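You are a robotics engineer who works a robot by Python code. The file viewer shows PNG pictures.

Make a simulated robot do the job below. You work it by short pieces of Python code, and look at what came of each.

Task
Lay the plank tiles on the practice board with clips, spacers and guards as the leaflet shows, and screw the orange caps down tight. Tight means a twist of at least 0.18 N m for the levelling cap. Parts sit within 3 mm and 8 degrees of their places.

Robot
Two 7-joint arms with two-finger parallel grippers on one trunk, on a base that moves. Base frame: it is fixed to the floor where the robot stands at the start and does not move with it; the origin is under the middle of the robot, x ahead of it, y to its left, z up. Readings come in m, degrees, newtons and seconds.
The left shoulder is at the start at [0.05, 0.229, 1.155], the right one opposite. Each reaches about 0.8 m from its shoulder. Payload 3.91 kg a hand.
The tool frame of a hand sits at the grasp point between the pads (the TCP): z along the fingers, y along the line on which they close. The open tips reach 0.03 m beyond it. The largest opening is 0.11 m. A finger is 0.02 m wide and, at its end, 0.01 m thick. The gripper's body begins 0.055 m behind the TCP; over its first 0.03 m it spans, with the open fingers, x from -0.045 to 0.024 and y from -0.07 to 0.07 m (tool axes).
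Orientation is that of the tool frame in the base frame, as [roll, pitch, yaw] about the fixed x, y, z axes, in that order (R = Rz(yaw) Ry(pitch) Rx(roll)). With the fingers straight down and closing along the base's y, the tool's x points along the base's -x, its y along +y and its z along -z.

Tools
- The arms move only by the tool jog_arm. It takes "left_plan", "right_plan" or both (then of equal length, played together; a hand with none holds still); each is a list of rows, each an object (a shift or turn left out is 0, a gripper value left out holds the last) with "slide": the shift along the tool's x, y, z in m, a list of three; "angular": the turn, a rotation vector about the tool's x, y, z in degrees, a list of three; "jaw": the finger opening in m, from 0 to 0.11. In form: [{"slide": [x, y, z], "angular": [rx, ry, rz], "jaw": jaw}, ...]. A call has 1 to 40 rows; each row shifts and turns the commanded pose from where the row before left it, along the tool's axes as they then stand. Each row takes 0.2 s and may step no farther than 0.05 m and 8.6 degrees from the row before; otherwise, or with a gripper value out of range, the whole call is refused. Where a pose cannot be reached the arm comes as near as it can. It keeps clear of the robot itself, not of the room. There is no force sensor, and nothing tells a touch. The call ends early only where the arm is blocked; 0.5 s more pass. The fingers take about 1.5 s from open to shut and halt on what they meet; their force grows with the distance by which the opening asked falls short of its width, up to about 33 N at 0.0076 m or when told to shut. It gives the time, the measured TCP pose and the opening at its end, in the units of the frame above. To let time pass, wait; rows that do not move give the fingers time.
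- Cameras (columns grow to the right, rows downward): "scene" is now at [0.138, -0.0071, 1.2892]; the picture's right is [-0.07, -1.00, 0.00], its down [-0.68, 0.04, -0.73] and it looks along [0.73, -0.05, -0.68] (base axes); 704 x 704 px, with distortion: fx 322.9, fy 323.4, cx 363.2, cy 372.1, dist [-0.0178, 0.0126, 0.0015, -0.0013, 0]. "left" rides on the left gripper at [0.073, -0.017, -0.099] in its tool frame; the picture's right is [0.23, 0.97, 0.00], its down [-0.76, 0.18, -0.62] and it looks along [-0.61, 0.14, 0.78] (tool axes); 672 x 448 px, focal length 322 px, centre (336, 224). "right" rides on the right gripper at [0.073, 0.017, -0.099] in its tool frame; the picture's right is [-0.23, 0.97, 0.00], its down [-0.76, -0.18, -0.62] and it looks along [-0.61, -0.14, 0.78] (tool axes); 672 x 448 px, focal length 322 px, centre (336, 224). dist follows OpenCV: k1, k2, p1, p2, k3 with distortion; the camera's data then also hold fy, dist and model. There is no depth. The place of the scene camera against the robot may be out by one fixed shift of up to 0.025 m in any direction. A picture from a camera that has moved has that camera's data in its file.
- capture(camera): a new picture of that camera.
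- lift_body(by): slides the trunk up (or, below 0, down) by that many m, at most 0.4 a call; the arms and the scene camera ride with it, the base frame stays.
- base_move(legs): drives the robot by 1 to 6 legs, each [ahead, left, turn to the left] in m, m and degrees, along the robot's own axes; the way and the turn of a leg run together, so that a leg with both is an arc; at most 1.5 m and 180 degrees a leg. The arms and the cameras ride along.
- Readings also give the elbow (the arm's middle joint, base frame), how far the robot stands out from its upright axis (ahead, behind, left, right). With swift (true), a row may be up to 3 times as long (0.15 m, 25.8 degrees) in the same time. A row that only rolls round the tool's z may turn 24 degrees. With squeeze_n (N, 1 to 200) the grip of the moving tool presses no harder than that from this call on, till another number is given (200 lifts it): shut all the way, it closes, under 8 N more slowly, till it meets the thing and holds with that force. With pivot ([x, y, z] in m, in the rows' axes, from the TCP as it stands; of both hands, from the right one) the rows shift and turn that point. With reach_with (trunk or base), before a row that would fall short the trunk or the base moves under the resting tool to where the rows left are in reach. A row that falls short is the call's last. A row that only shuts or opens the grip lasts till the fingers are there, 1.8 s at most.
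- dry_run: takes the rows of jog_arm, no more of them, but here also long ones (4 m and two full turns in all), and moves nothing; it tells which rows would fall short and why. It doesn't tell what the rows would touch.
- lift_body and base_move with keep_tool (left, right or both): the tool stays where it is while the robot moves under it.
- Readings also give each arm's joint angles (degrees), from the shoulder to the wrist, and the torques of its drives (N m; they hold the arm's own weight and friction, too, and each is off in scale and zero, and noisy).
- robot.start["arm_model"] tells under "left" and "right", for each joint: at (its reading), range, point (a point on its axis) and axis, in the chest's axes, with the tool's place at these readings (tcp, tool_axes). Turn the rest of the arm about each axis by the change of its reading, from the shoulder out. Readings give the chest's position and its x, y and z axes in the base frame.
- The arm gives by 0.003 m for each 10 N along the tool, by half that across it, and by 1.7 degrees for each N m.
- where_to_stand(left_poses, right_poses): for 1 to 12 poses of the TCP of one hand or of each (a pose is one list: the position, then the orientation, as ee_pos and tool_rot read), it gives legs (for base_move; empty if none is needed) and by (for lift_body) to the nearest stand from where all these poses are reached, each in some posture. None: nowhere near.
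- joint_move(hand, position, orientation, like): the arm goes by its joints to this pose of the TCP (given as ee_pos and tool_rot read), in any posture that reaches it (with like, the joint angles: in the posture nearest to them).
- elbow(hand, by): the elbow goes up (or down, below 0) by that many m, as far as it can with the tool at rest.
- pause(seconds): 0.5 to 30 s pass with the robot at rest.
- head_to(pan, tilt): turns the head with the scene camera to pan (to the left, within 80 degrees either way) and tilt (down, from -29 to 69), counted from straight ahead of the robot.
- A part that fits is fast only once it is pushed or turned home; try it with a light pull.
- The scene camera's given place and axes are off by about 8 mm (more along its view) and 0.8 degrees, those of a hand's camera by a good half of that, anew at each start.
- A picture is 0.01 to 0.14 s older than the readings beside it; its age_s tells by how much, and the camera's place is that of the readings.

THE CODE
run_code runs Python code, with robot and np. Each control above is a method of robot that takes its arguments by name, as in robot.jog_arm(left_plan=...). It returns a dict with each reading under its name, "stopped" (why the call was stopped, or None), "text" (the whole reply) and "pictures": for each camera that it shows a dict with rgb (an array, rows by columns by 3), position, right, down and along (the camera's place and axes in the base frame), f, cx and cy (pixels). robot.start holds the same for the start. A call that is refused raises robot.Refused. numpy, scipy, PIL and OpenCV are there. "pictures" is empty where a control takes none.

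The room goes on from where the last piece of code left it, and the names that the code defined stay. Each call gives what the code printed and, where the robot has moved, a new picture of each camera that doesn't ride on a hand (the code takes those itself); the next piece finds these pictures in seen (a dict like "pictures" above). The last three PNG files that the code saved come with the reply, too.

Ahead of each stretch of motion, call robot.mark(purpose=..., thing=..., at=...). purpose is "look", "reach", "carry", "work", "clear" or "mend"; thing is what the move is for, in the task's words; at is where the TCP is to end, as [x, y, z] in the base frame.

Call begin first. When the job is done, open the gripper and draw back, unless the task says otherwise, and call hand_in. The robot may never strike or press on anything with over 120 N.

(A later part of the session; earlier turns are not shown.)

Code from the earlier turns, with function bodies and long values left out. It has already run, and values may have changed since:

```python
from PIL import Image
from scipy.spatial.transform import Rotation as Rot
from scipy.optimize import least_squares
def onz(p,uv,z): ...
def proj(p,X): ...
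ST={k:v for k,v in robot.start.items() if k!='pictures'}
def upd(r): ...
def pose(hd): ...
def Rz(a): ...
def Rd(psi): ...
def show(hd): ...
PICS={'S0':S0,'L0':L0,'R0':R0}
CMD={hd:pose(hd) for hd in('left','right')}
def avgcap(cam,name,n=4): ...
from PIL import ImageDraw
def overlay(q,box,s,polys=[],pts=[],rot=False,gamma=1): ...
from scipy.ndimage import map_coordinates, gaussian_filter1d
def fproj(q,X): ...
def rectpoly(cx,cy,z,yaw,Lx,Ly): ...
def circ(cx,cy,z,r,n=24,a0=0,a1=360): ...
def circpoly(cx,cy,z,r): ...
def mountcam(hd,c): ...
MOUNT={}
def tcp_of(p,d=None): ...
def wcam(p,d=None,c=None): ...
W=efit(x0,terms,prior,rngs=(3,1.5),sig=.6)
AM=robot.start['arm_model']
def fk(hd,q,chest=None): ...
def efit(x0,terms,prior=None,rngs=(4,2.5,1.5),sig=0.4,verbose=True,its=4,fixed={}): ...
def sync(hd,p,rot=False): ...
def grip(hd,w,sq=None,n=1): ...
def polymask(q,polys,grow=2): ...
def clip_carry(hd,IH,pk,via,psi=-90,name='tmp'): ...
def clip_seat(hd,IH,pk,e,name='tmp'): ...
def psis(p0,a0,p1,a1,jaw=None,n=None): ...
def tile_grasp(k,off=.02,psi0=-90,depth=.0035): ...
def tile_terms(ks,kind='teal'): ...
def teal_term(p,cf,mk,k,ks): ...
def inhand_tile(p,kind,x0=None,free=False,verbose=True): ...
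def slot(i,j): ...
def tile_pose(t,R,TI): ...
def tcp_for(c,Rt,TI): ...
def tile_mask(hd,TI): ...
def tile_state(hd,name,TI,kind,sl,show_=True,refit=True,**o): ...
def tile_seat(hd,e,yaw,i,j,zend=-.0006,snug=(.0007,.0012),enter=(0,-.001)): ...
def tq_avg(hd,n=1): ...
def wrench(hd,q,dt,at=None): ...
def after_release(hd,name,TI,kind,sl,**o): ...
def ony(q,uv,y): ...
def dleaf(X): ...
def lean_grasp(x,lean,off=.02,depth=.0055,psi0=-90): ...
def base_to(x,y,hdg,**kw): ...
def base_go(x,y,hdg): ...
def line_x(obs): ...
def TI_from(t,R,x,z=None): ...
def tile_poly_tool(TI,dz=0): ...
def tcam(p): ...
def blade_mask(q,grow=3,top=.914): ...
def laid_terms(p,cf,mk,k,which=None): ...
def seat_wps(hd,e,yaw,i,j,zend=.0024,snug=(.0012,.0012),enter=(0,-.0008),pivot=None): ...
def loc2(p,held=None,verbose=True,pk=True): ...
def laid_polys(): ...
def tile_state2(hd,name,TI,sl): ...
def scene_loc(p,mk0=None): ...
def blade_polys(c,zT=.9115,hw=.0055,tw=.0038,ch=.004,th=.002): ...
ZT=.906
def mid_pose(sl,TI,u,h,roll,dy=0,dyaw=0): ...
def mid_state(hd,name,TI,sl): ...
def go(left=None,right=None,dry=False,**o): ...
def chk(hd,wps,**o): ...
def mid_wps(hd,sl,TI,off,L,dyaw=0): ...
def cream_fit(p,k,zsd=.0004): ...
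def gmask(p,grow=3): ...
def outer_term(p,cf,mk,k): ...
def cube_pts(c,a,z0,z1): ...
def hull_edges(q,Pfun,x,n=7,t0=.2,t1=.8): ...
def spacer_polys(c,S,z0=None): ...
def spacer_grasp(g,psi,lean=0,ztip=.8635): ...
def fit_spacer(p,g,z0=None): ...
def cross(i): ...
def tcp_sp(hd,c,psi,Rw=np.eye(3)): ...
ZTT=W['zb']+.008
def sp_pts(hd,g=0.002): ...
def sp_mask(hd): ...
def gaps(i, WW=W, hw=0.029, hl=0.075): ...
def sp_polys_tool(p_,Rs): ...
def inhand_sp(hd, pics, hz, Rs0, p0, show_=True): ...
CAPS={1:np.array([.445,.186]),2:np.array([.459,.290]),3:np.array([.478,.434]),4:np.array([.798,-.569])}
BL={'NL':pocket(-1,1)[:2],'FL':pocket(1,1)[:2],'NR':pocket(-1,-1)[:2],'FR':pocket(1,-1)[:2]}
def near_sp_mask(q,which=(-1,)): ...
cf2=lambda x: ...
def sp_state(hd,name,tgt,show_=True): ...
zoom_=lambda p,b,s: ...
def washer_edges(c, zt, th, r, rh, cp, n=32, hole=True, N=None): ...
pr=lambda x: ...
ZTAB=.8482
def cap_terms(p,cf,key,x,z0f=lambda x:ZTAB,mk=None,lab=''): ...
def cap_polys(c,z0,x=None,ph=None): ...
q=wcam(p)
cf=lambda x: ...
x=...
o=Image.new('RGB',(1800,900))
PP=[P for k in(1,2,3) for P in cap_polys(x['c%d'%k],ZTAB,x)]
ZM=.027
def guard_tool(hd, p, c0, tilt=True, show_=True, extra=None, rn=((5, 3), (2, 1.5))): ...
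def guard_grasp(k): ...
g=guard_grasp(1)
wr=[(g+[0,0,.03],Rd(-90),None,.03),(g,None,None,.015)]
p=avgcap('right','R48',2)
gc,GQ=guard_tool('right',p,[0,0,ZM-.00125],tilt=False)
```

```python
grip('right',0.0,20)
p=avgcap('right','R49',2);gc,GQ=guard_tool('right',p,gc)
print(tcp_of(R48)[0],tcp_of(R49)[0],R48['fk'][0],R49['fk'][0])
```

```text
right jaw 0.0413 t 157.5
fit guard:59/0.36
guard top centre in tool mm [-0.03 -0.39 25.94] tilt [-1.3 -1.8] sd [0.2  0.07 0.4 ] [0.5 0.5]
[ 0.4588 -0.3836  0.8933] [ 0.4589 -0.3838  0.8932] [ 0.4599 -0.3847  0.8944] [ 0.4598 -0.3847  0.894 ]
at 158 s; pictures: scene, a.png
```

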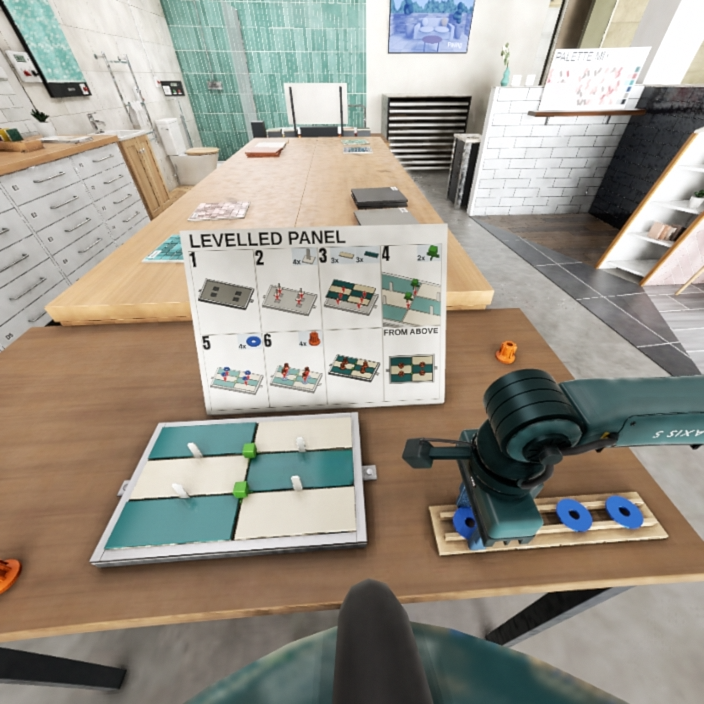

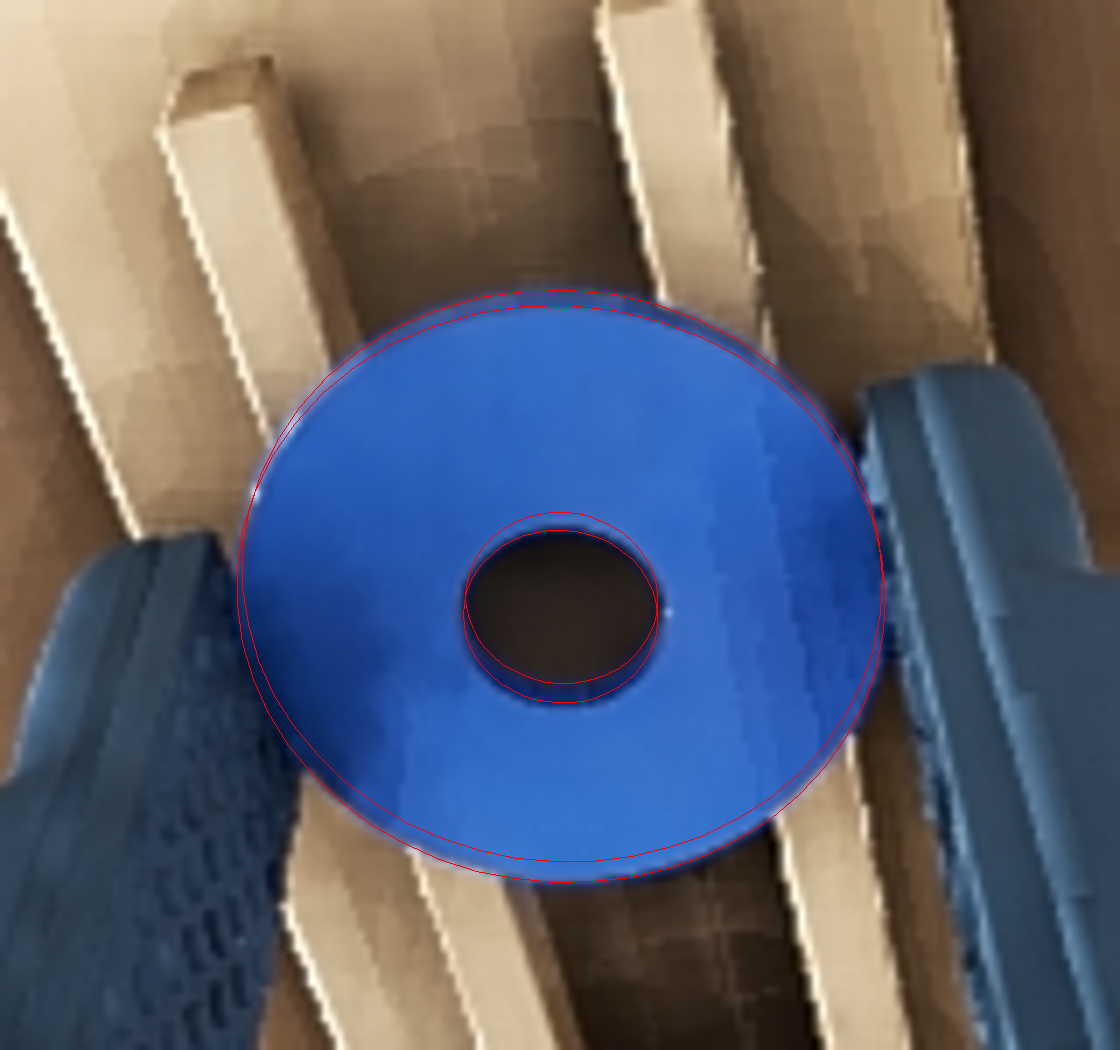

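```python
W['rg']=.021;W['rh']=.0064
def blade_poly(c,hw=.0055,ht=.001,zc=.004,tw=.003):
    o=[]
    for sx in(-1,1): o.append(np.array([[c[0]+sx*ht,c[1]+y,z] for y,z in((-hw,ZTT),(-hw,ZT-zc),(-tw,ZT),(tw,ZT),(hw,ZT-zc),(hw,ZTT))]))
    return o
def blade_view(nm,k,c=None,s=12,hwid=25):
    q=wcam(PICS[nm]);c=BL[k] if c is None else c;uv=proj(q,np.array([np.r_[c,.892]]))[0].round().astype(int)
    if PICS[nm]['cam']=='scene': s*=2;hwid=12
    im=overlay(q,(uv[0]-hwid,uv[1]-hwid,uv[0]+hwid,uv[1]+hwid),s,blade_poly(c),gamma=1.6);ImageDraw.Draw(im).text((5,5),nm+' '+k,fill='yellow');return im
V=[('R41','NL'),('R41','NR'),('L53','NL'),('L53','FL'),('S22','FL'),('S22','FR')]
o=Image.new('RGB',(1800,1200))
for i,(nm,k) in enumerate(V): o.paste(blade_view(nm,k),(600*(i%3),600*(i//3)))
o.save('a.png')
```

```text
at 158 s; pictures: a.png
```

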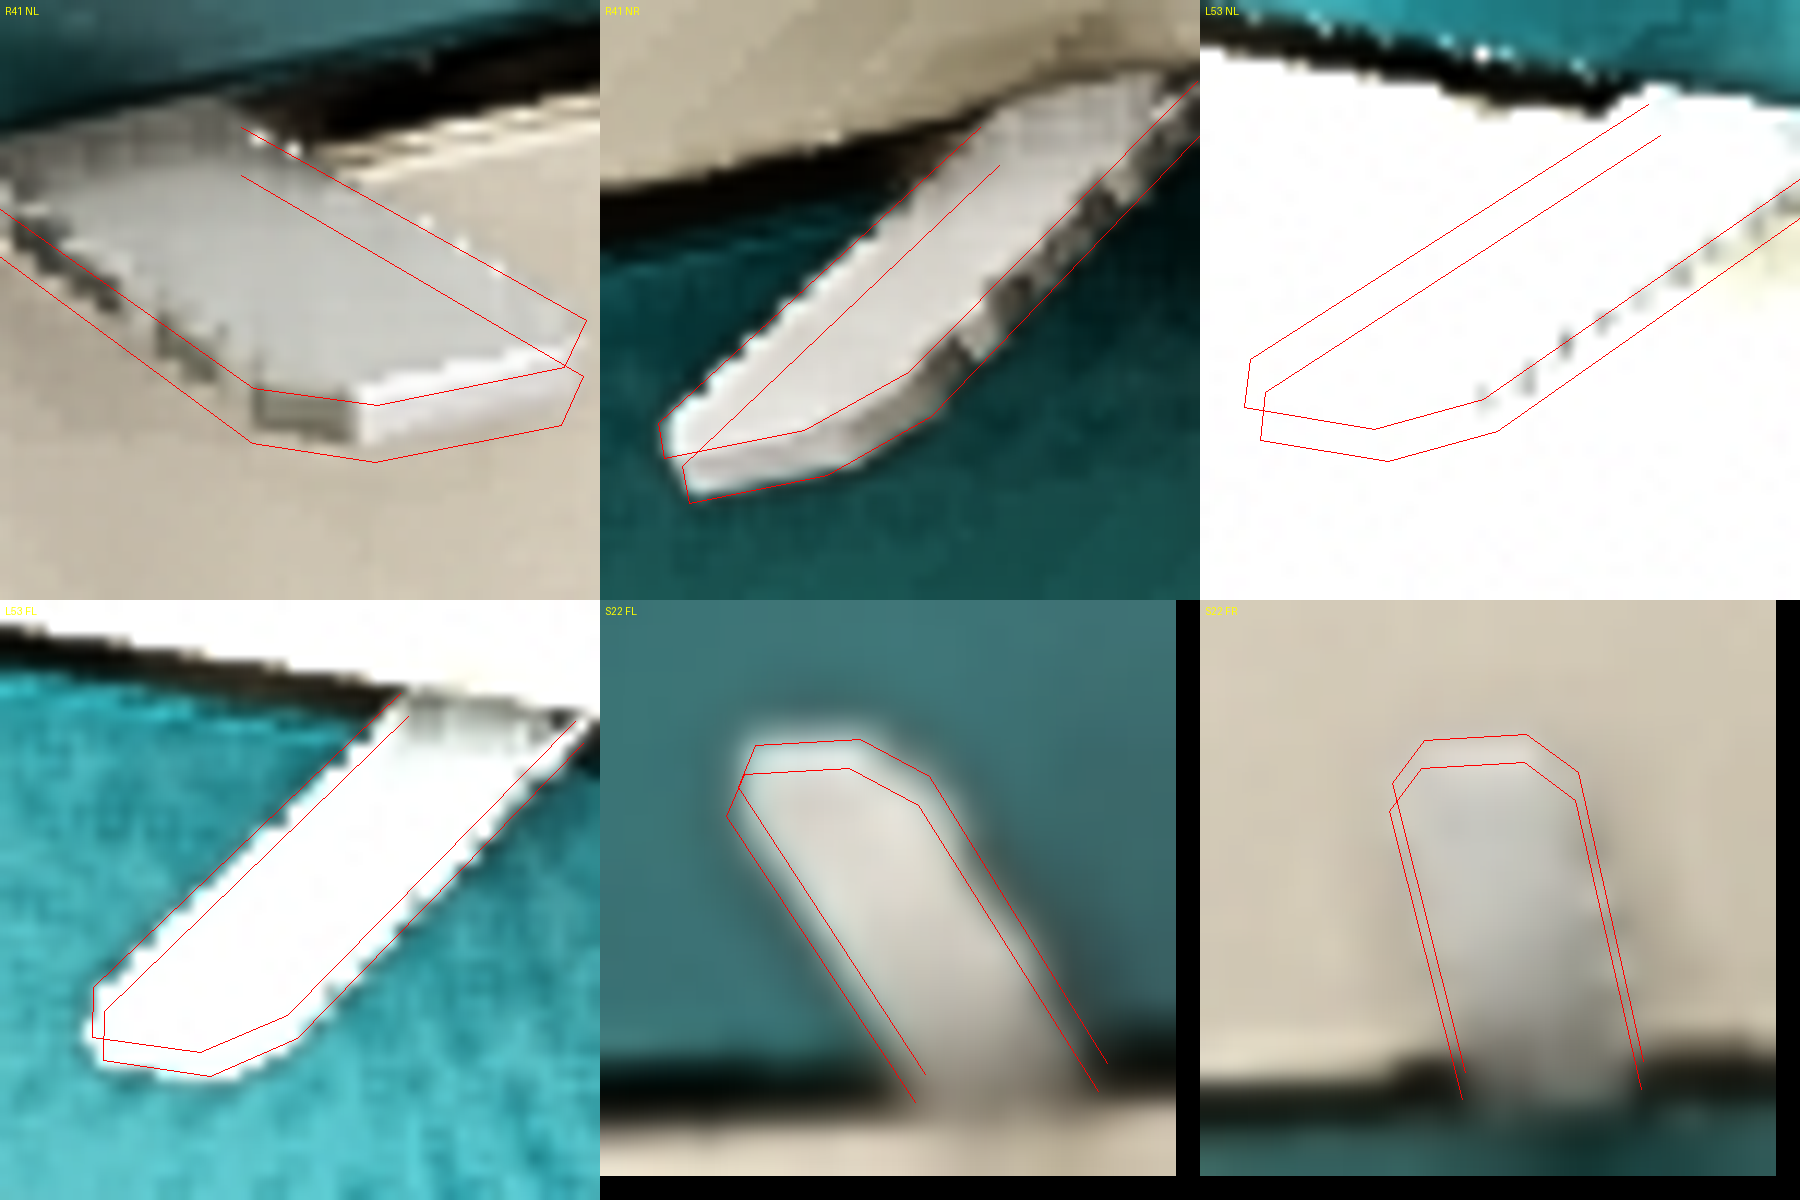

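```python
def rib_phase(q,c,ztop,Rw=np.eye(3)):
    I=q['rgb'].astype(np.float32);F=I[...,0]+I[...,1]-2*I[...,2]*.6;a=np.arange(0,360,1.5);v=0
    for r in(.0128,.0134,.014):
        P=np.r_[c[:2],0]+np.c_[r*np.cos(np.radians(a)),r*np.sin(np.radians(a)),np.full(len(a),ztop-.0018)];uv=fproj(q,P);v=v+map_coordinates(F,[uv[:,1],uv[:,0]],order=1)
    h=((v-v.mean())*np.exp(8j*np.radians(a))).mean();return np.degrees(np.angle(h))/8,abs(h)/v.std()
q=wcam(L53);PH={}
for k in(1,2,3): PH[k],s_=rib_phase(q,W['c%d'%k],ZTAB+W['ch']);print(k,PH[k],s_)
PP=[P for k in(1,2,3) for P in cap_polys(W['c%d'%k],ZTAB,ph=PH[k])]
o=Image.new('RGB',(2000,720))
for i,b in enumerate(((305,55,388,145),(438,105,521,195),(582,160,665,250))): o.paste(overlay(q,b,8,PP),(666*i,0))
o.save('a.png')
```

```text
1 -17.214348360669625 0.2935504250171582
2 6.430658758131866 0.3790515317581704
3 -14.862932841933295 0.35034412208398336
at 158 s; pictures: a.png
```

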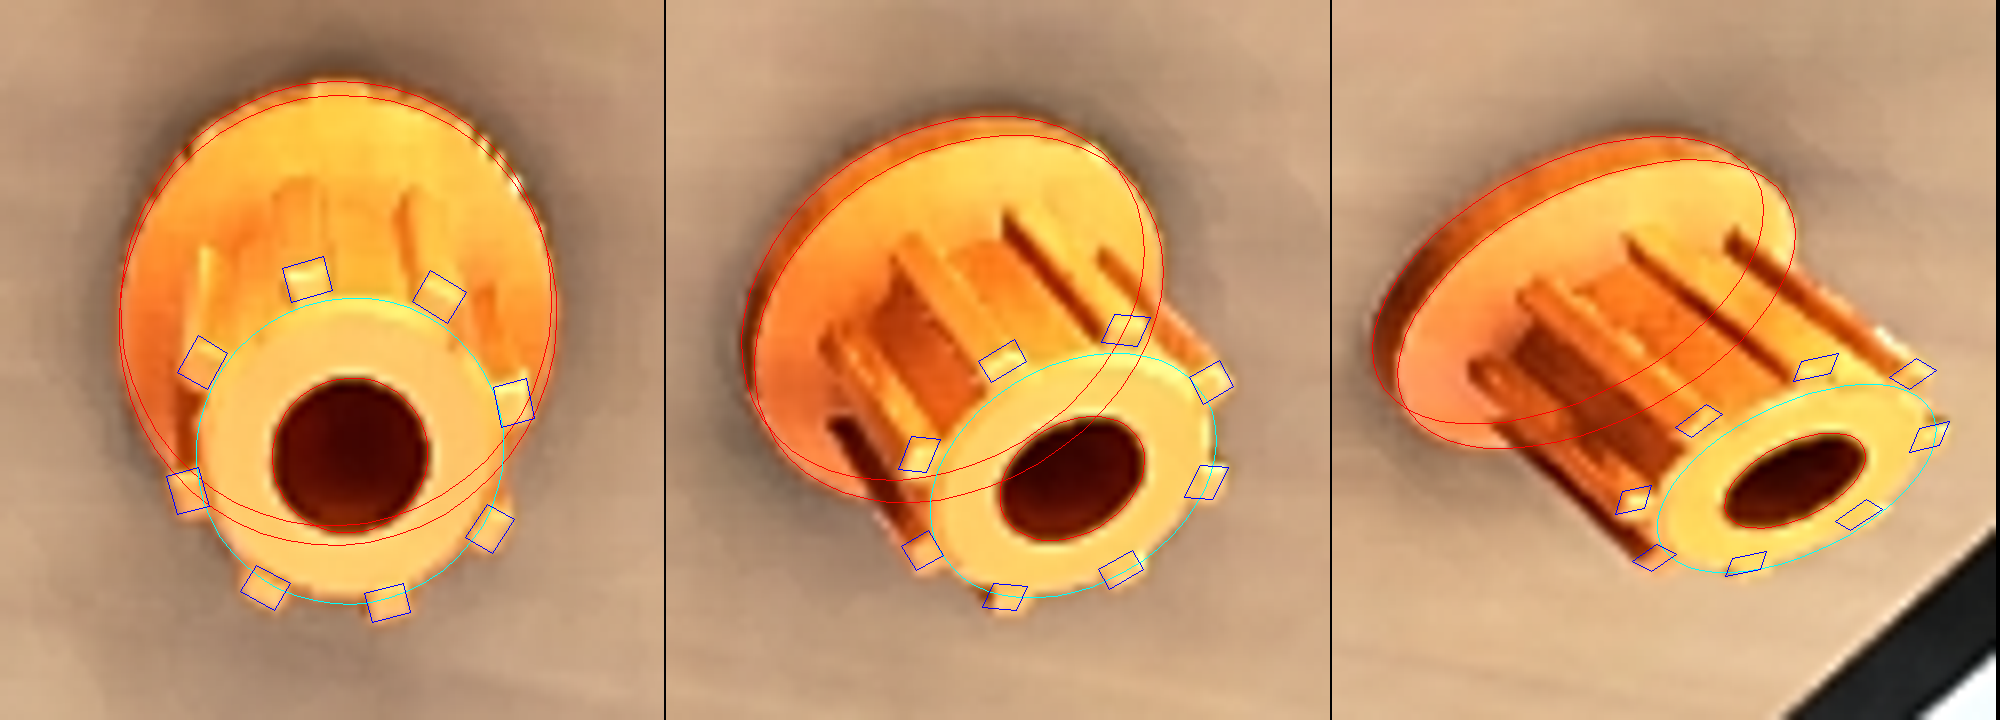

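```python
BL['NL']=BL['NL']+[-.0004,-.0002]
GI=np.array([-.0005,-.0002,.0265+W['th']])   # centre of the guard's underside in the tool frame
def guard_tcp(k,h,R=None):
    R=Rd(-90) if R is None else R;return np.r_[BL[k],ZT+h]-R@GI
def carry_guard(k):
    c=CMD['right'][0];hv=guard_tcp(k,.003);d=hv[:2]-c[:2];d/=np.linalg.norm(d)
    return [(c+[0,0,.02],None,None,.015),(np.r_[c[:2]+d*.05,.957],None,None),(np.r_[hv[:2]-d*.012,.957],None,None),(hv,Rd(-90),None,.015)]
ZC=.0435
def cap_grasp(k): return np.r_[W['c%d'%k],ZTAB+ZC]
sync('left',L53,rot=True)
g=cap_grasp(1);wl=[(g+[0,0,.045],Rd(PH[1]+67.5),.046),(g,None,None,.015)]
wr=carry_guard('FL');print(chk('left',wl),chk('right',wr,blend=.02))
robot.mark(purpose='carry',thing='blue guard',at=[float(v) for v in wr[-1][0]])
go(left=wl,right=wr,blend=.02)
def held_guard_mask(c,Q):
    return polymask(mountcam('right',MOUNT['right']),[c+np.r_[circ(0,0,0,.0215)[0],circ(0,0,-.003,.0215)[0]]@Q.T],2)
GD=[]
def done_mask(q):
    m=near_sp_mask(q,(-1,1))
    for k in GD: m=m|polymask(q,[np.r_[circ(*BL[k],ZTT,.023)[0],circ(*BL[k],ZTT+.003,.023)[0]]],2)
    for k in CD: m=m|polymask(q,[np.r_[circ(*BL[k],ZTT,.021)[0],circ(*BL[k],ZTT+.04,.016)[0]]],2)
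    return m
CD=[]
def guard_state(name,k):
    p=avgcap('right',name,2);c,Q=guard_tool('right',p,gc,show_=False)
    t,R=loc2(p,held_guard_mask(c,Q)|done_mask(wcam(p,np.zeros(6))),pk=False)
    cam=mountcam('right',MOUNT['right'])['position'];c2=cam+(c-cam)*(ZG-cam[2])/(c[2]-cam[2])
    e=t+R@(c2+[0,0,W['th']])-np.r_[BL[k],ZT];print(name,'guard underside - blade top mm',(e*1e3).round(2),'true-cmd',((t-CMD['right'][0])*1e3).round(2),'tq',ST['right_joint torques'])
    overlay(wcam(p),(230,50,430,250),5,blade_poly(BL[k]),gamma=1.3).save('a.png');return e
ZG=.0265
e=guard_state('R50','FL')
Image.fromarray(R50['rgb']).resize((1344,896),Image.BICUBIC).save('b.png')
```

```text
sync left [-0.8  -0.31 -0.14] [ 0.14 -0.44  0.04]
left 11 rows; leaflet clearance 0.240, ik err 0.0000, joint margin 16 q end [ 67. 101. -86. 127.  82. -73.  77.]
right 14 rows; leaflet clearance 0.070, ik err 0.0227, joint margin 0 q end [ 85. -23. -90.  56. -95.  85. -11.]
0.24 -1
left p [0.4454 0.1869 0.8924] psi 50.1 tiltvec [0.001 0.001] err mm [1.5 0.8 0.7] rot err [ 0.1 -0.1 -0.2] jaw 0.046 
   q [66.2, 101.0, -84.8, 126.5, 82.5, -72.7, 77.0] tq [1.61, 4.11, 5.22, 1.54, -0.2, 0.2, -0.1] elbow [0.1811, 0.2968, 1.1737]
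right p [ 0.5716 -0.037   0.9556] psi -90.0 tiltvec [ 0.002 -0.002] err mm [ -7.8 -28.2  17.6] rot err [-0.1 -0.1  0. ] jaw 0.0413 
   q [86.0, -23.7, -86.5, 54.7, -96.0, 92.1, -11.9] tq [17.93, -0.8, 5.51, 0.98, -0.09, -0.05, 0.09] elbow [0.4887, -0.3235, 1.1376]
t 160.4 chest [0.1656, -0.2388, 1.1564]
time_s: 160.4
left_ee_pos: [0.4454, 0.1869, 0.8924]
left_tool_rot: [180.0, 0.1, -129.9]
left_gripper_width: 0.046
left_joint angles: [66.2, 101.0, -84.8, 126.5, 82.5, -72.7, 77.0]
left_joint torques: [1.61, 4.11, 5.22, 1.54, -0.2, 0.2, -0.1]
left_elbow: [0.1811, 0.2968, 1.1737]
right_ee_pos: [0.5716, -0.037, 0.9556]
right_tool_rot: [179.9, 0.1, 90.0]
right_gripper_width: 0.0413
right_joint angles: [86.0, -23.7, -86.5, 54.7, -96.0, 92.1, -11.9]
right_joint torques: [17.93, -0.8, 5.51, 0.98, -0.09, -0.05, 0.09]
right_elbow: [0.4887, -0.3235, 1.1376]
right hand out of reach, approached as far as the arm can: row 12 (row 12: joint 2 at its end (1 is at the shoulder); short by 0.015 m and 0.0 degrees)
left joints allow a turn about the tool's z of: [250.0, -90.0]
right joints allow a turn about the tool's z of: [180.0, -160.0]
trunk travel left (down, up): [-0.375, 0.128]
robot x, y, heading: [0.1686, -0.2403, 0.1]
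stands out: [0.462, 0.295, 0.596, 0.296]
chest position: [0.1656, -0.2388, 1.1564]
chest axes: [[1.0, -0.0009, -0.0001], [0.0009, 1.0, 0.0003], [0.0001, -0.0003, 1.0]]
head pan, tilt: [-3.8, 42.9]
Traceback (most recent call last):
  File "code125", line 14, in <module>
    go(left=wl,right=wr,blend=.02)
    ~~^^^^^^^^^^^^^^^^^^^^^^^^^^^^
  File "code78", line 9, in go
    print(r['text']);CMD[hd]=pose(hd);raise RuntimeError('fell short')
                                      ^^^^^^^^^^^^^^^^^^^^^^^^^^^^^^^^
RuntimeError: fell short
at 160 s; pictures: scene
```

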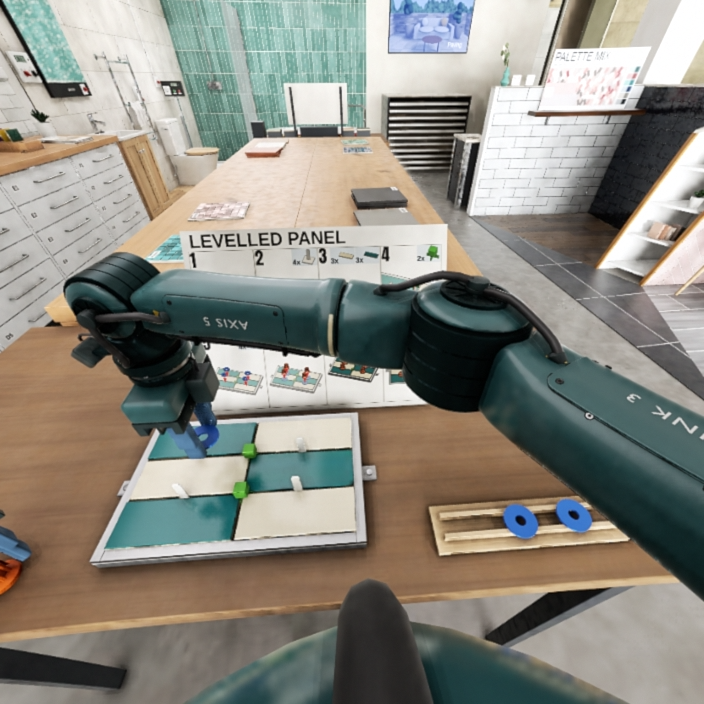

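```python
def held_guard_mask(c,Q):
    return polymask(mountcam('right',MOUNT['right']),[c+np.r_[circ(0,0,0,.0215)[0],circ(0,0,-.003,.0215)[0]]@Q.T],2)
GD=[];CD=[];ZG=.0265
def done_mask(q):
    m=near_sp_mask(q,(-1,1))
    for k in GD: m=m|polymask(q,[np.r_[circ(*BL[k],ZTT,.023)[0],circ(*BL[k],ZTT+.003,.023)[0]]],2)
    for k in CD: m=m|polymask(q,[np.r_[circ(*BL[k],ZTT,.021)[0],circ(*BL[k],ZTT+.04,.016)[0]]],2)
    return m
def guard_state(name,k):
    p=avgcap('right',name,2);c,Q=guard_tool('right',p,gc,show_=False)
    t,R=loc2(p,held_guard_mask(c,Q)|done_mask(wcam(p,np.zeros(6))),pk=False)
    cam=mountcam('right',MOUNT['right'])['position'];c2=cam+(c-cam)*(ZG-cam[2])/(c[2]-cam[2])
    e=t+R@(c2+[0,0,W['th']])-np.r_[BL[k],ZT];print(name,'guard underside - blade top mm',(e*1e3).round(2),'true-cmd',((t-CMD['right'][0])*1e3).round(2),'tq',ST['right_joint torques'])
    overlay(wcam(p),(230,50,430,250),5,blade_poly(BL[k]),gamma=1.3).save('a.png');return e
# swivel-free estimate of q2 and q4 for candidate stances
def armq(hd,P,psi,chest,q0):
    rg=np.array(AM[hd]['range'],float)
    def f(q):
        a_,A_,pts,_=fk(hd,q,chest);return np.r_[a_-P,.2*Rot.from_matrix(A_@Rd(psi).T).as_rotvec(),.05*(pts[3][2]-(chest[0][2]-.04))]
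    so=least_squares(f,q0);return so.x,np.linalg.norm(so.fun[:6])
qR=np.array(ST['right_joint angles']);qg=np.array([76,47,-91,130,-105,89,-1.]);qL=np.array(ST['left_joint angles']);qL2=np.array([77,33,-85,125,80,-95,9.])
for st in[(.1656,-.2388,0),(.1656,-.20,0),(.15,-.235,5),(.145,-.235,7),(.14,-.24,8),(.135,-.245,10),(.125,-.25,12)]:
    ch=(np.r_[st[:2],1.152],Rz(st[2]));o=[]
    for nm,hd,P,ps,q0 in[('FL','right',np.r_[BL['FL'],.94],-90,qR),('NL','right',np.r_[BL['NL'],.94],-90,qR),('g2','right',np.r_[W['g2'],.95],-90,qg),('g3','right',np.r_[W['g3'],.95],-90,qg),('c4','right',np.r_[CAPS[4],.892],-20,np.array([78,33,-81,56,-95,94,-145.])),('c3','left',np.r_[W['c3'],.892],50,qL),('lNR','left',np.r_[BL['NR'],.92],-90,qL2),('lFR','left',np.r_[BL['FR'],.92],-90,qL2)]:
        q_,e_=armq(hd,P,ps,ch,q0);o.append('%s q2 %.0f q4 %.0f%s'%(nm,q_[1],q_[3],'' if e_<1e-3 else ' X'))
    print(st,' | '.join(o))
e=guard_state('R50','FL')
Image.fromarray(R50['rgb']).resize((1344,896),Image.BICUBIC).save('b.png')
```

```text
(0.1656, -0.2388, 0) FL q2 -32 q4 41 | NL q2 -28 q4 59 | g2 q2 63 q4 141 | g3 q2 78 q4 139 | c4 q2 26 q4 34 | c3 q2 98 q4 71 | lNR q2 32 q4 120 | lFR q2 30 q4 107
(0.1656, -0.2, 0) FL q2 -21 q4 57 | NL q2 -19 q4 72 | g2 q2 72 q4 141 | g3 q2 82 q4 137 | c4 q2 26 q4 26 | c3 q2 100 q4 82 | lNR q2 24 q4 115 | lFR q2 23 q4 103
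(0.15, -0.235, 5) FL q2 -24 q4 47 | NL q2 -20 q4 64 | g2 q2 70 q4 142 | g3 q2 82 q4 139 | c4 q2 33 q4 36 | c3 q2 80 q4 66 | lNR q2 24 q4 111 | lFR q2 21 q4 98
(0.145, -0.235, 7) FL q2 -21 q4 49 | NL q2 -18 q4 65 | g2 q2 73 q4 142 | g3 q2 97 q4 140 | c4 q2 36 q4 37 | c3 q2 77 q4 63 | lNR q2 22 q4 109 | lFR q2 18 q4 94
(0.14, -0.24, 8) FL q2 -21 q4 47 | NL q2 -18 q4 64 | g2 q2 73 q4 142 | g3 q2 83 q4 140 | c4 q2 37 q4 37 | c3 q2 74 q4 60 | lNR q2 21 q4 107 | lFR q2 17 q4 92
(0.135, -0.245, 10) FL q2 -19 q4 47 | NL q2 -16 q4 63 | g2 q2 75 q4 142 | g3 q2 98 q4 140 | c4 q2 40 q4 39 | c3 q2 69 q4 55 | lNR q2 19 q4 104 | lFR q2 15 q4 89
(0.125, -0.25, 12) FL q2 -18 q4 45 | NL q2 -15 q4 62 | g2 q2 76 q4 142 | g3 q2 98 q4 140 | c4 q2 41 q4 38 | c3 q2 62 q4 47 | lNR q2 17 q4 101 | lFR q2 12 q4 85
fit guard:59/0.56
guard top centre in tool mm [-0.74 -0.38 27.1 ] tilt [ 0.  -1.2] sd [0.23 0.09 0.48] [0.5 0.7]
fit out:33/0.13 NL:28/0.12 NR:7/0.69 FL:15/0.12 FR:6/0.21 MR:5/0.69 ML:10/0.35
d [0.4171 0.7062 0.1046 0.5099 1.7293 0.3004] sd [0.0996 0.1574 0.0829]
R50 guard underside - blade top mm [ -6.98 -27.35  20.75] true-cmd [0.9  0.76 0.16] tq [17.93, -0.8, 5.51, 0.98, -0.09, -0.05, 0.09]
at 160 s; pictures: a.png, b.png
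```

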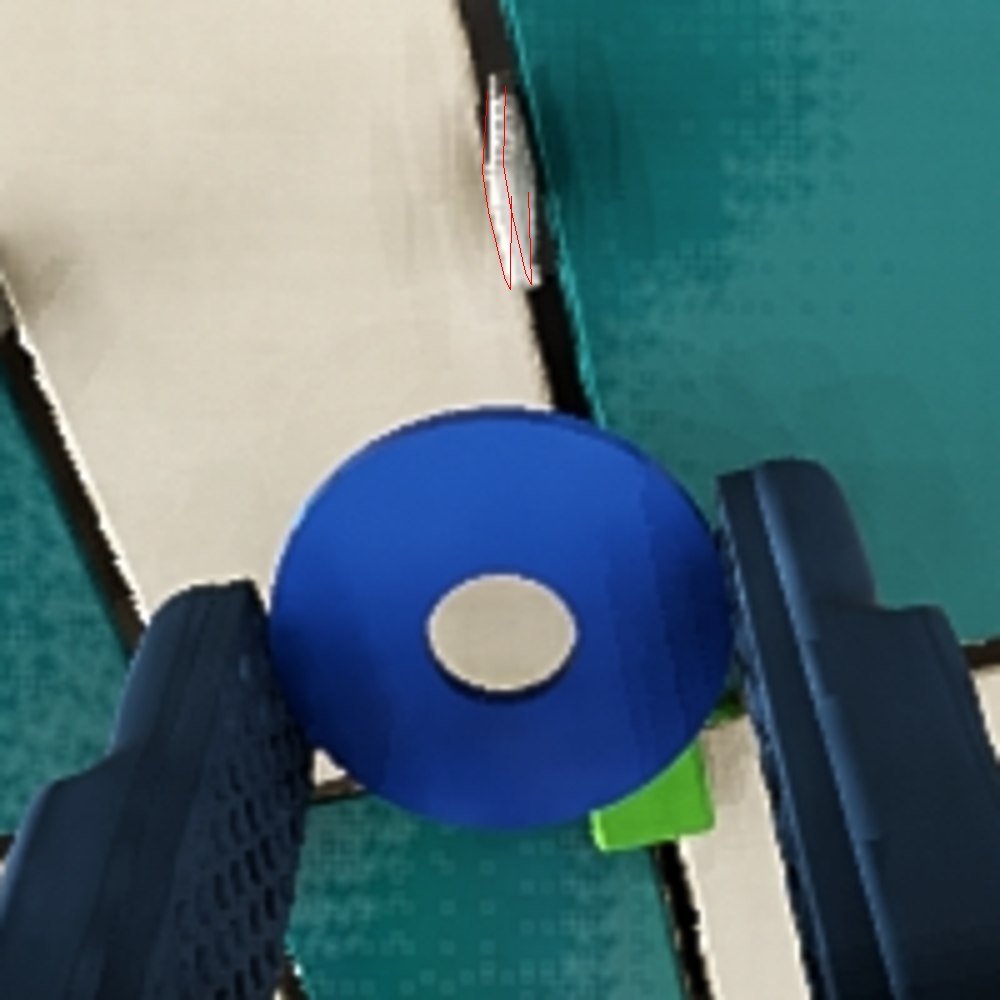

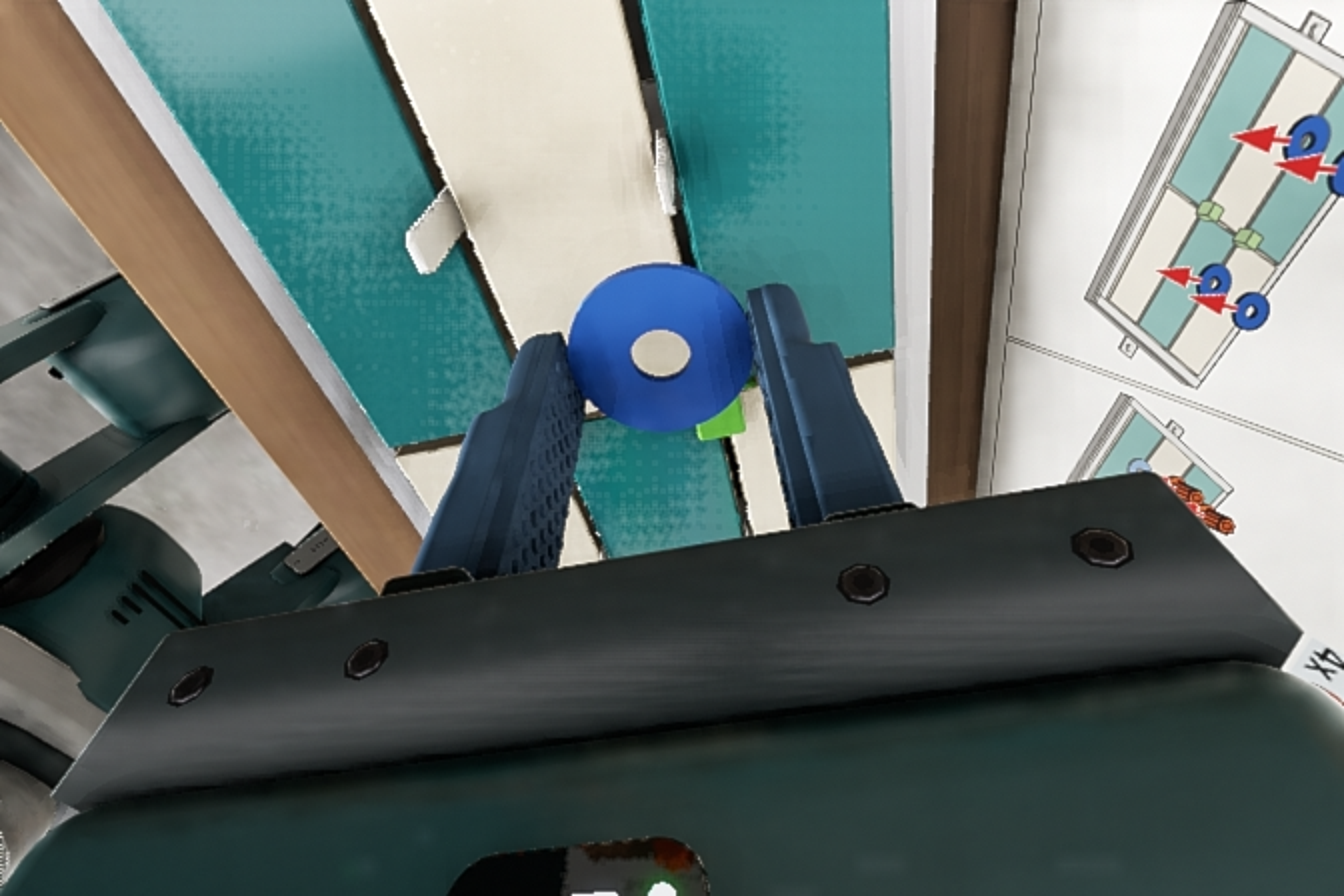

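```python
FF=np.diag([1.,-1,-1])
def cap_tool(hd,p,c0,tilt=.002,show_=True,zfix=None,rn=((5,3),(2,1.5))):
    # centre of the cap's underside in the tool frame, and its axes (z up the cap)
    q=tcam(p);mk=gmask(p,2);x={'c':np.array(c0,float),'r':np.zeros(2)};Qf=lambda x:Rot.from_rotvec(np.r_[x['r'],0]).as_matrix()@FF
    for r_ in rn:
        cp=FF@(q['position']-x['c']);t=np.radians(np.arange(60)*6+2);O=np.c_[np.cos(t),np.sin(t),0*t];T=np.c_[-np.sin(t),np.cos(t),0*t];near=(O@cp)>W['crf']
        P=W['crf']*O;P[~near,2]+=W['cft'];E1=(P,T,O);E2=circ(0,0,W['ch'],W['crh'],24)
        body=polymask(q,[x['c']+np.r_[circ(0,0,.008,.0152)[0],circ(0,0,W['ch'],.0152)[0]]@Qf(x).T],1)
        tf=lambda x,E:(x['c']+E[0]@Qf(x).T,E[1]@Qf(x).T,E[2]@Qf(x).T)
        pr=lambda x:np.r_[x['r']/tilt,0 if zfix is None else (x['c'][2]-zfix)/.0002]
        x=efit(x,[(p,lambda x:q,lambda x:tf(x,E1),'orange',mk|body,'flange'),(p,lambda x:q,lambda x:tf(x,E2),'dark',mk,'bore')],pr,rngs=r_,verbose=r_==rn[-1])
    print('cap underside in tool mm',(x['c']*1e3).round(2),'tilt',np.degrees(x['r']).round(2),'sd',(efit.sd['c']*1e3).round(2),np.degrees(efit.sd['r']).round(1))
    Q=Qf(x)
    if show_: overlay(q,(265,100,405,250),7,[(x['c']+P[0]@Q.T,P[1]) if isinstance(P,tuple) else x['c']+P@Q.T for P in cap_polys([0,0],0)]).save('a.png')
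    return x['c'],Q
p=avgcap('left','L54',2);cc,CQ=cap_tool('left',p,[0,0,ZC]);print(tcp_of(p)[0],p['fk'][0])
```

```text
fit flange:33/0.18 bore:24/0.33
cap underside in tool mm [-0.15  1.02 43.39] tilt [-0.07 -0.01] sd [0.12 0.06 0.23] [0.1 0.1]
[0.4446 0.1865 0.892 ] [0.4447 0.1869 0.8928]
at 160 s; pictures: a.png
```

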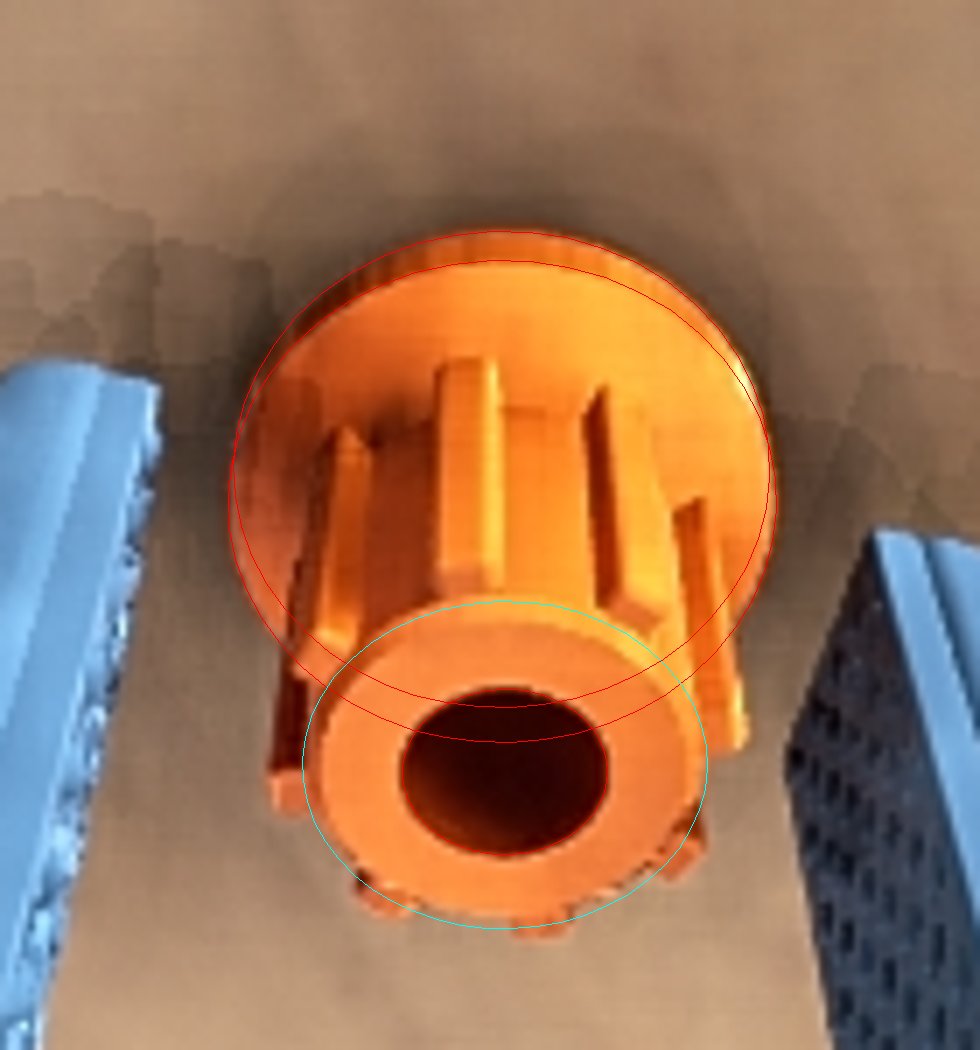

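```python
robot.mark(purpose='reach',thing='orange cap',at=[float(v) for v in CMD['left'][0]])
grip('left',0.0,20)
p=avgcap('left','L55',2);cc,CQ=cap_tool('left',p,cc,tilt=.02)
c=CMD['left'][0]+[0,0,.06]
robot.mark(purpose='carry',thing='orange cap',at=[float(v) for v in c])
go(left=[(c,None,None,.025)])
d,da,dh=base_to(.153,-.215,5.0);print(da,dh)
robot.mark(purpose='carry',thing='blue guard',at=[float(v) for v in guard_tcp('FL',.003)])
r=upd(robot.base_move(legs=[[float(da[0]),float(da[1]),float(dh)]],keep_tool='both'))
print(r['stopped'],ST['robot x, y, heading'],ST['chest position'],ST['time_s']);show('left');show('right')
e=guard_state('R51','FL')
```

```text
left jaw 0.026 t 161.5
fit flange:20/0.16 bore:24/0.13
cap underside in tool mm [ 0.31  0.04 41.45] tilt [-0.3  -1.07] sd [0.16 0.11 0.44] [0.2 0.3]
left p [0.4437 0.1875 0.9522] psi 50.1 tiltvec [0.001 0.001] err mm [-0.2  1.4  0.5] rot err [ 0.1 -0.1 -0.2] jaw 0.026 
   q [70.2, 103.8, -76.0, 128.4, 90.3, -83.0, 75.3] tq [1.81, 3.57, 5.52, 0.71, -0.14, 0.15, -0.09] elbow [0.1677, 0.2945, 1.1792]
t 162.7 chest [0.1656, -0.2384, 1.1564]
[-0.0144  0.0259] 4.8
None [0.1485, -0.2116, 4.8] [0.1494, -0.2138, 1.1545] 164.4
left p [0.4454 0.1887 0.9525] psi 50.4 tiltvec [-0.003  0.002] err mm [1.5 2.6 0.8] rot err [0.1 0.2 0.1] jaw 0.026 
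   q [71.6, 89.0, -73.9, 125.9, 88.4, -88.5, 82.5] tq [4.65, 2.97, 5.87, 0.56, -0.13, 0.05, -0.07] elbow [0.1805, 0.331, 1.1521]
right p [ 0.5725 -0.0359  0.9564] psi -90.2 tiltvec [-0.002 -0.002] err mm [0.9 1.1 0.8] rot err [ 0.   0.2 -0.2] jaw 0.0413 
   q [86.3, -11.9, -86.5, 65.3, -95.0, 92.4, -8.1] tq [19.02, -1.43, 6.26, 0.89, -0.03, 0.01, 0.02] elbow [0.511, -0.3295, 1.1343]
fit guard:59/0.50
guard top centre in tool mm [-0.72 -0.47 26.96] tilt [-0.6 -0.9] sd [0.22 0.09 0.46] [0.5 0.6]
fit out:33/0.13 NL:28/0.14 NR:7/0.64 FL:15/0.11 FR:6/0.24 MR:5/0.79 ML:11/0.41
d [ 0.9774 -0.1998 -0.2171  0.0142  0.6245 -0.5996] sd [0.0997 0.1595 0.0845]
R51 guard underside - blade top mm [ -6.56 -26.86  20.84] true-cmd [1.48 1.31 0.25] tq [19.02, -1.43, 6.26, 0.89, -0.03, 0.01, 0.02]
at 164 s; pictures: scene, a.png
```

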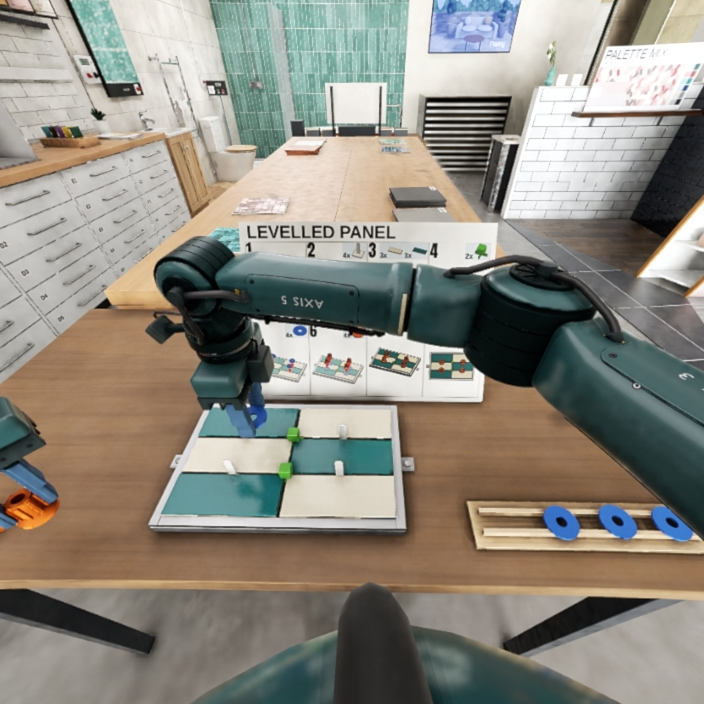

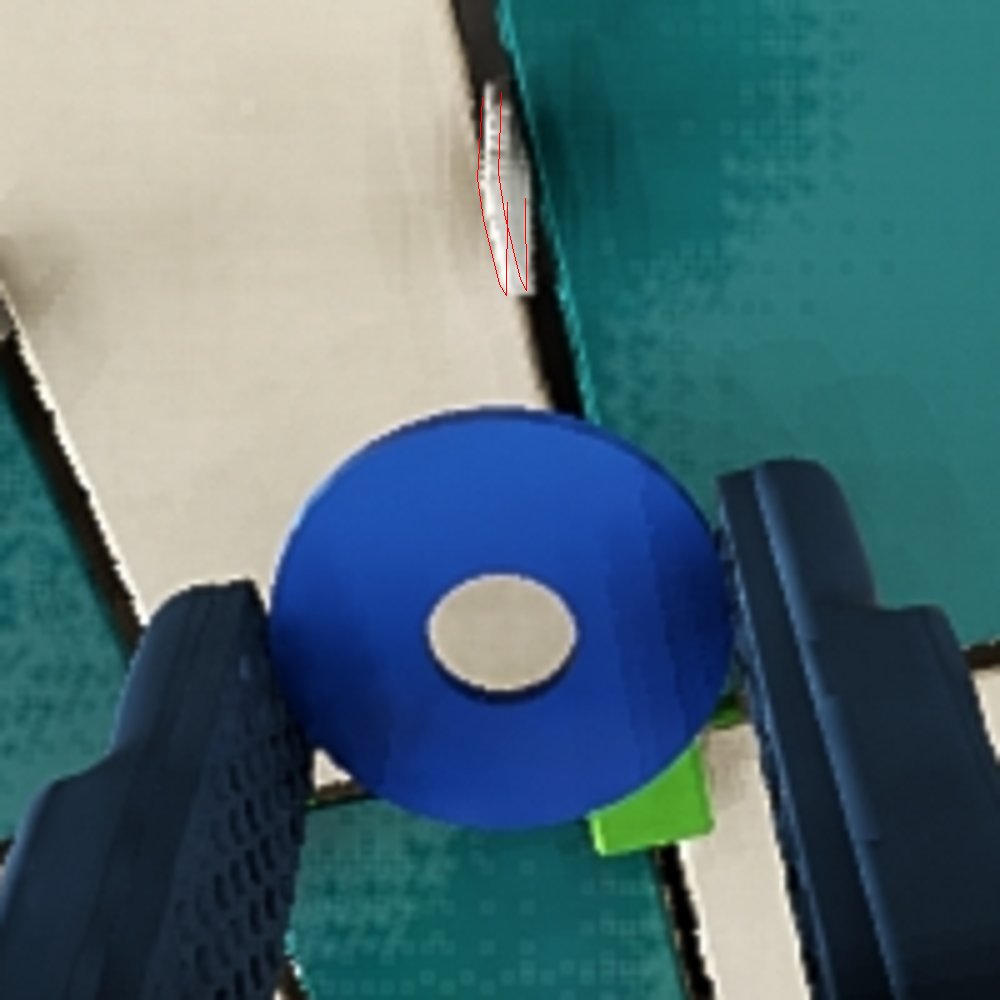

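```python
BL['FL']=BL['FL']+[.0004,.0001];e=e-[.0004,.0001,0]
sync('right',R51,rot=True);CMD['left']=pose('left')
c=CMD['right'][0];hv=c-e+[0,0,.002]
wr=[(hv+[0,-.004,.012],Rd(-90),None,.018),(hv,None,None,.01)]
assert chk('right',wr)>.012
robot.mark(purpose='carry',thing='blue guard',at=[float(v) for v in hv])
go(right=wr)
e=guard_state('R52','FL')
```

```text
sync right [1.48 1.31 0.25] [ 0.02  0.21 -0.24]
right 4 rows; leaflet clearance 0.069, ik err 0.0000, joint margin 4 q end [ 85. -19. -88.  54. -96.  90. -13.]
right p [ 0.5786 -0.0091  0.9369] psi -90.1 tiltvec [-0.002 -0.002] err mm [-1.4 -0.4 -0.1] rot err [-0.1  0.1 -0.1] jaw 0.0413 
   q [84.8, -18.4, -88.0, 54.3, -96.0, 90.2, -12.4] tq [19.21, -0.41, 5.42, 1.05, -0.1, -0.07, 0.07] elbow [0.494, -0.2969, 1.1298]
t 165.4 chest [0.1494, -0.2138, 1.1545]
fit guard:55/0.43
guard top centre in tool mm [-0.59 -0.43 27.19] tilt [-1.2 -1.5] sd [0.2  0.08 0.42] [0.5 0.6]
fit out:38/0.17 NL:37/0.21 NR:2/0.82 FL:18/0.18 MR:7/0.23 ML:20/0.14
d [ 1.3892 -0.1309 -0.0017  0.135   0.1798 -0.4823] sd [0.0838 0.1063 0.0783]
R52 guard underside - blade top mm [-0.14  0.86  1.97] true-cmd [-0.23  0.63 -0.02] tq [19.21, -0.41, 5.42, 1.05, -0.1, -0.07, 0.07]
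at 165 s; pictures: scene, a.png
```

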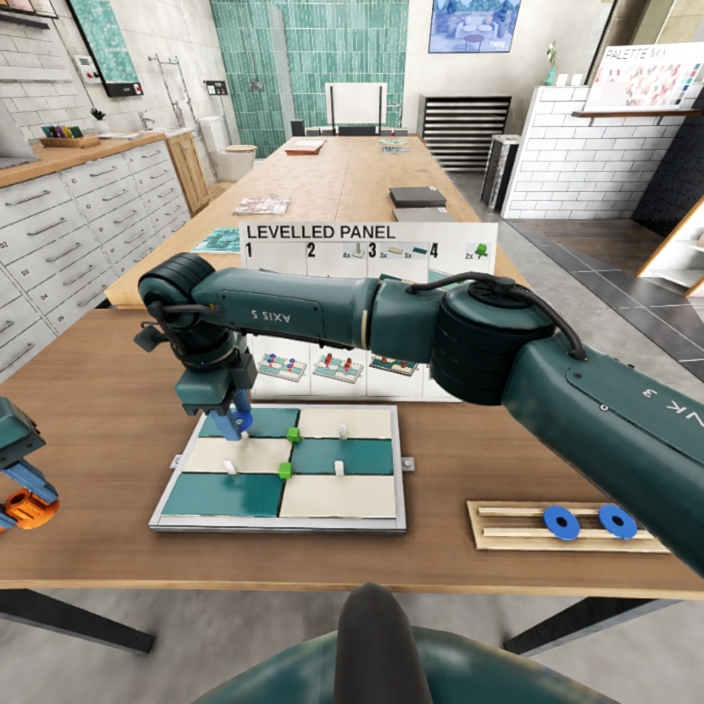

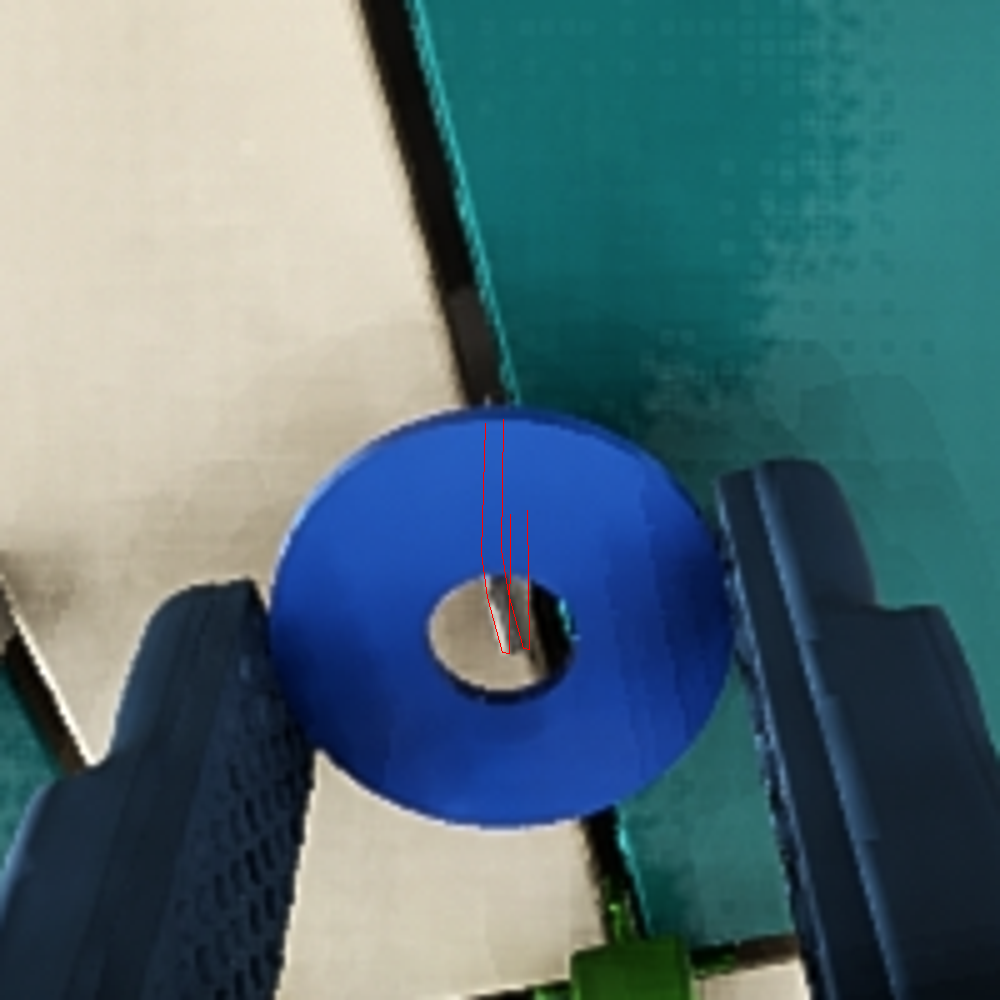

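```python
def guard_down(e):
    c=CMD['right'][0];c1=c-np.r_[e[:2],0];z=c[2]-e[2]
    wr=[(np.r_[c1[:2],z+min(e[2]-.0005,.0005)],None,None,.003),(np.r_[c1[:2],z-.008],None,None,.005),(np.r_[c1[:2],z-.0297],None,None,.008)]
    assert chk('right',wr,blend=0)>.012
    robot.mark(purpose='carry',thing='blue guard',at=[float(v) for v in wr[-1][0]]);go(right=wr,blend=0)
guard_down(e)
e=guard_state('R53','FL')
```

```text
right 6 rows; leaflet clearance 0.053, ik err 0.0000, joint margin 4 q end [ 82. -19. -90.  53. -98.  87. -13.]
right p [ 0.579  -0.0089  0.9049] psi -90.1 tiltvec [-0.002 -0.002] err mm [-1.2  0.7 -0.4] rot err [-0.1  0.1 -0.1] jaw 0.0413 
   q [81.7, -18.7, -90.4, 53.3, -97.6, 87.3, -12.9] tq [19.3, -2.4, 5.31, 0.72, -0.07, -0.07, 0.02] elbow [0.4902, -0.2951, 1.1136]
t 166.9 chest [0.1494, -0.2139, 1.1545]
fit guard:51/0.20
guard top centre in tool mm [-0.35 -0.37 26.56] tilt [-1.1 -1. ] sd [0.2  0.07 0.41] [0.5 0.6]
fit out:24/0.28 NL:29/0.17 FL:18/0.22 ML:14/0.70
d [ 0.225  -0.0337  0.2101 -0.7498  0.0049 -0.5231] sd [0.059  0.084  0.0728]
R53 guard underside - blade top mm [ -0.19   0.32 -30.04] true-cmd [-0.39  1.07 -0.37] tq [19.3, -2.4, 5.31, 0.72, -0.07, -0.07, 0.02]
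at 167 s; pictures: scene, a.png
```

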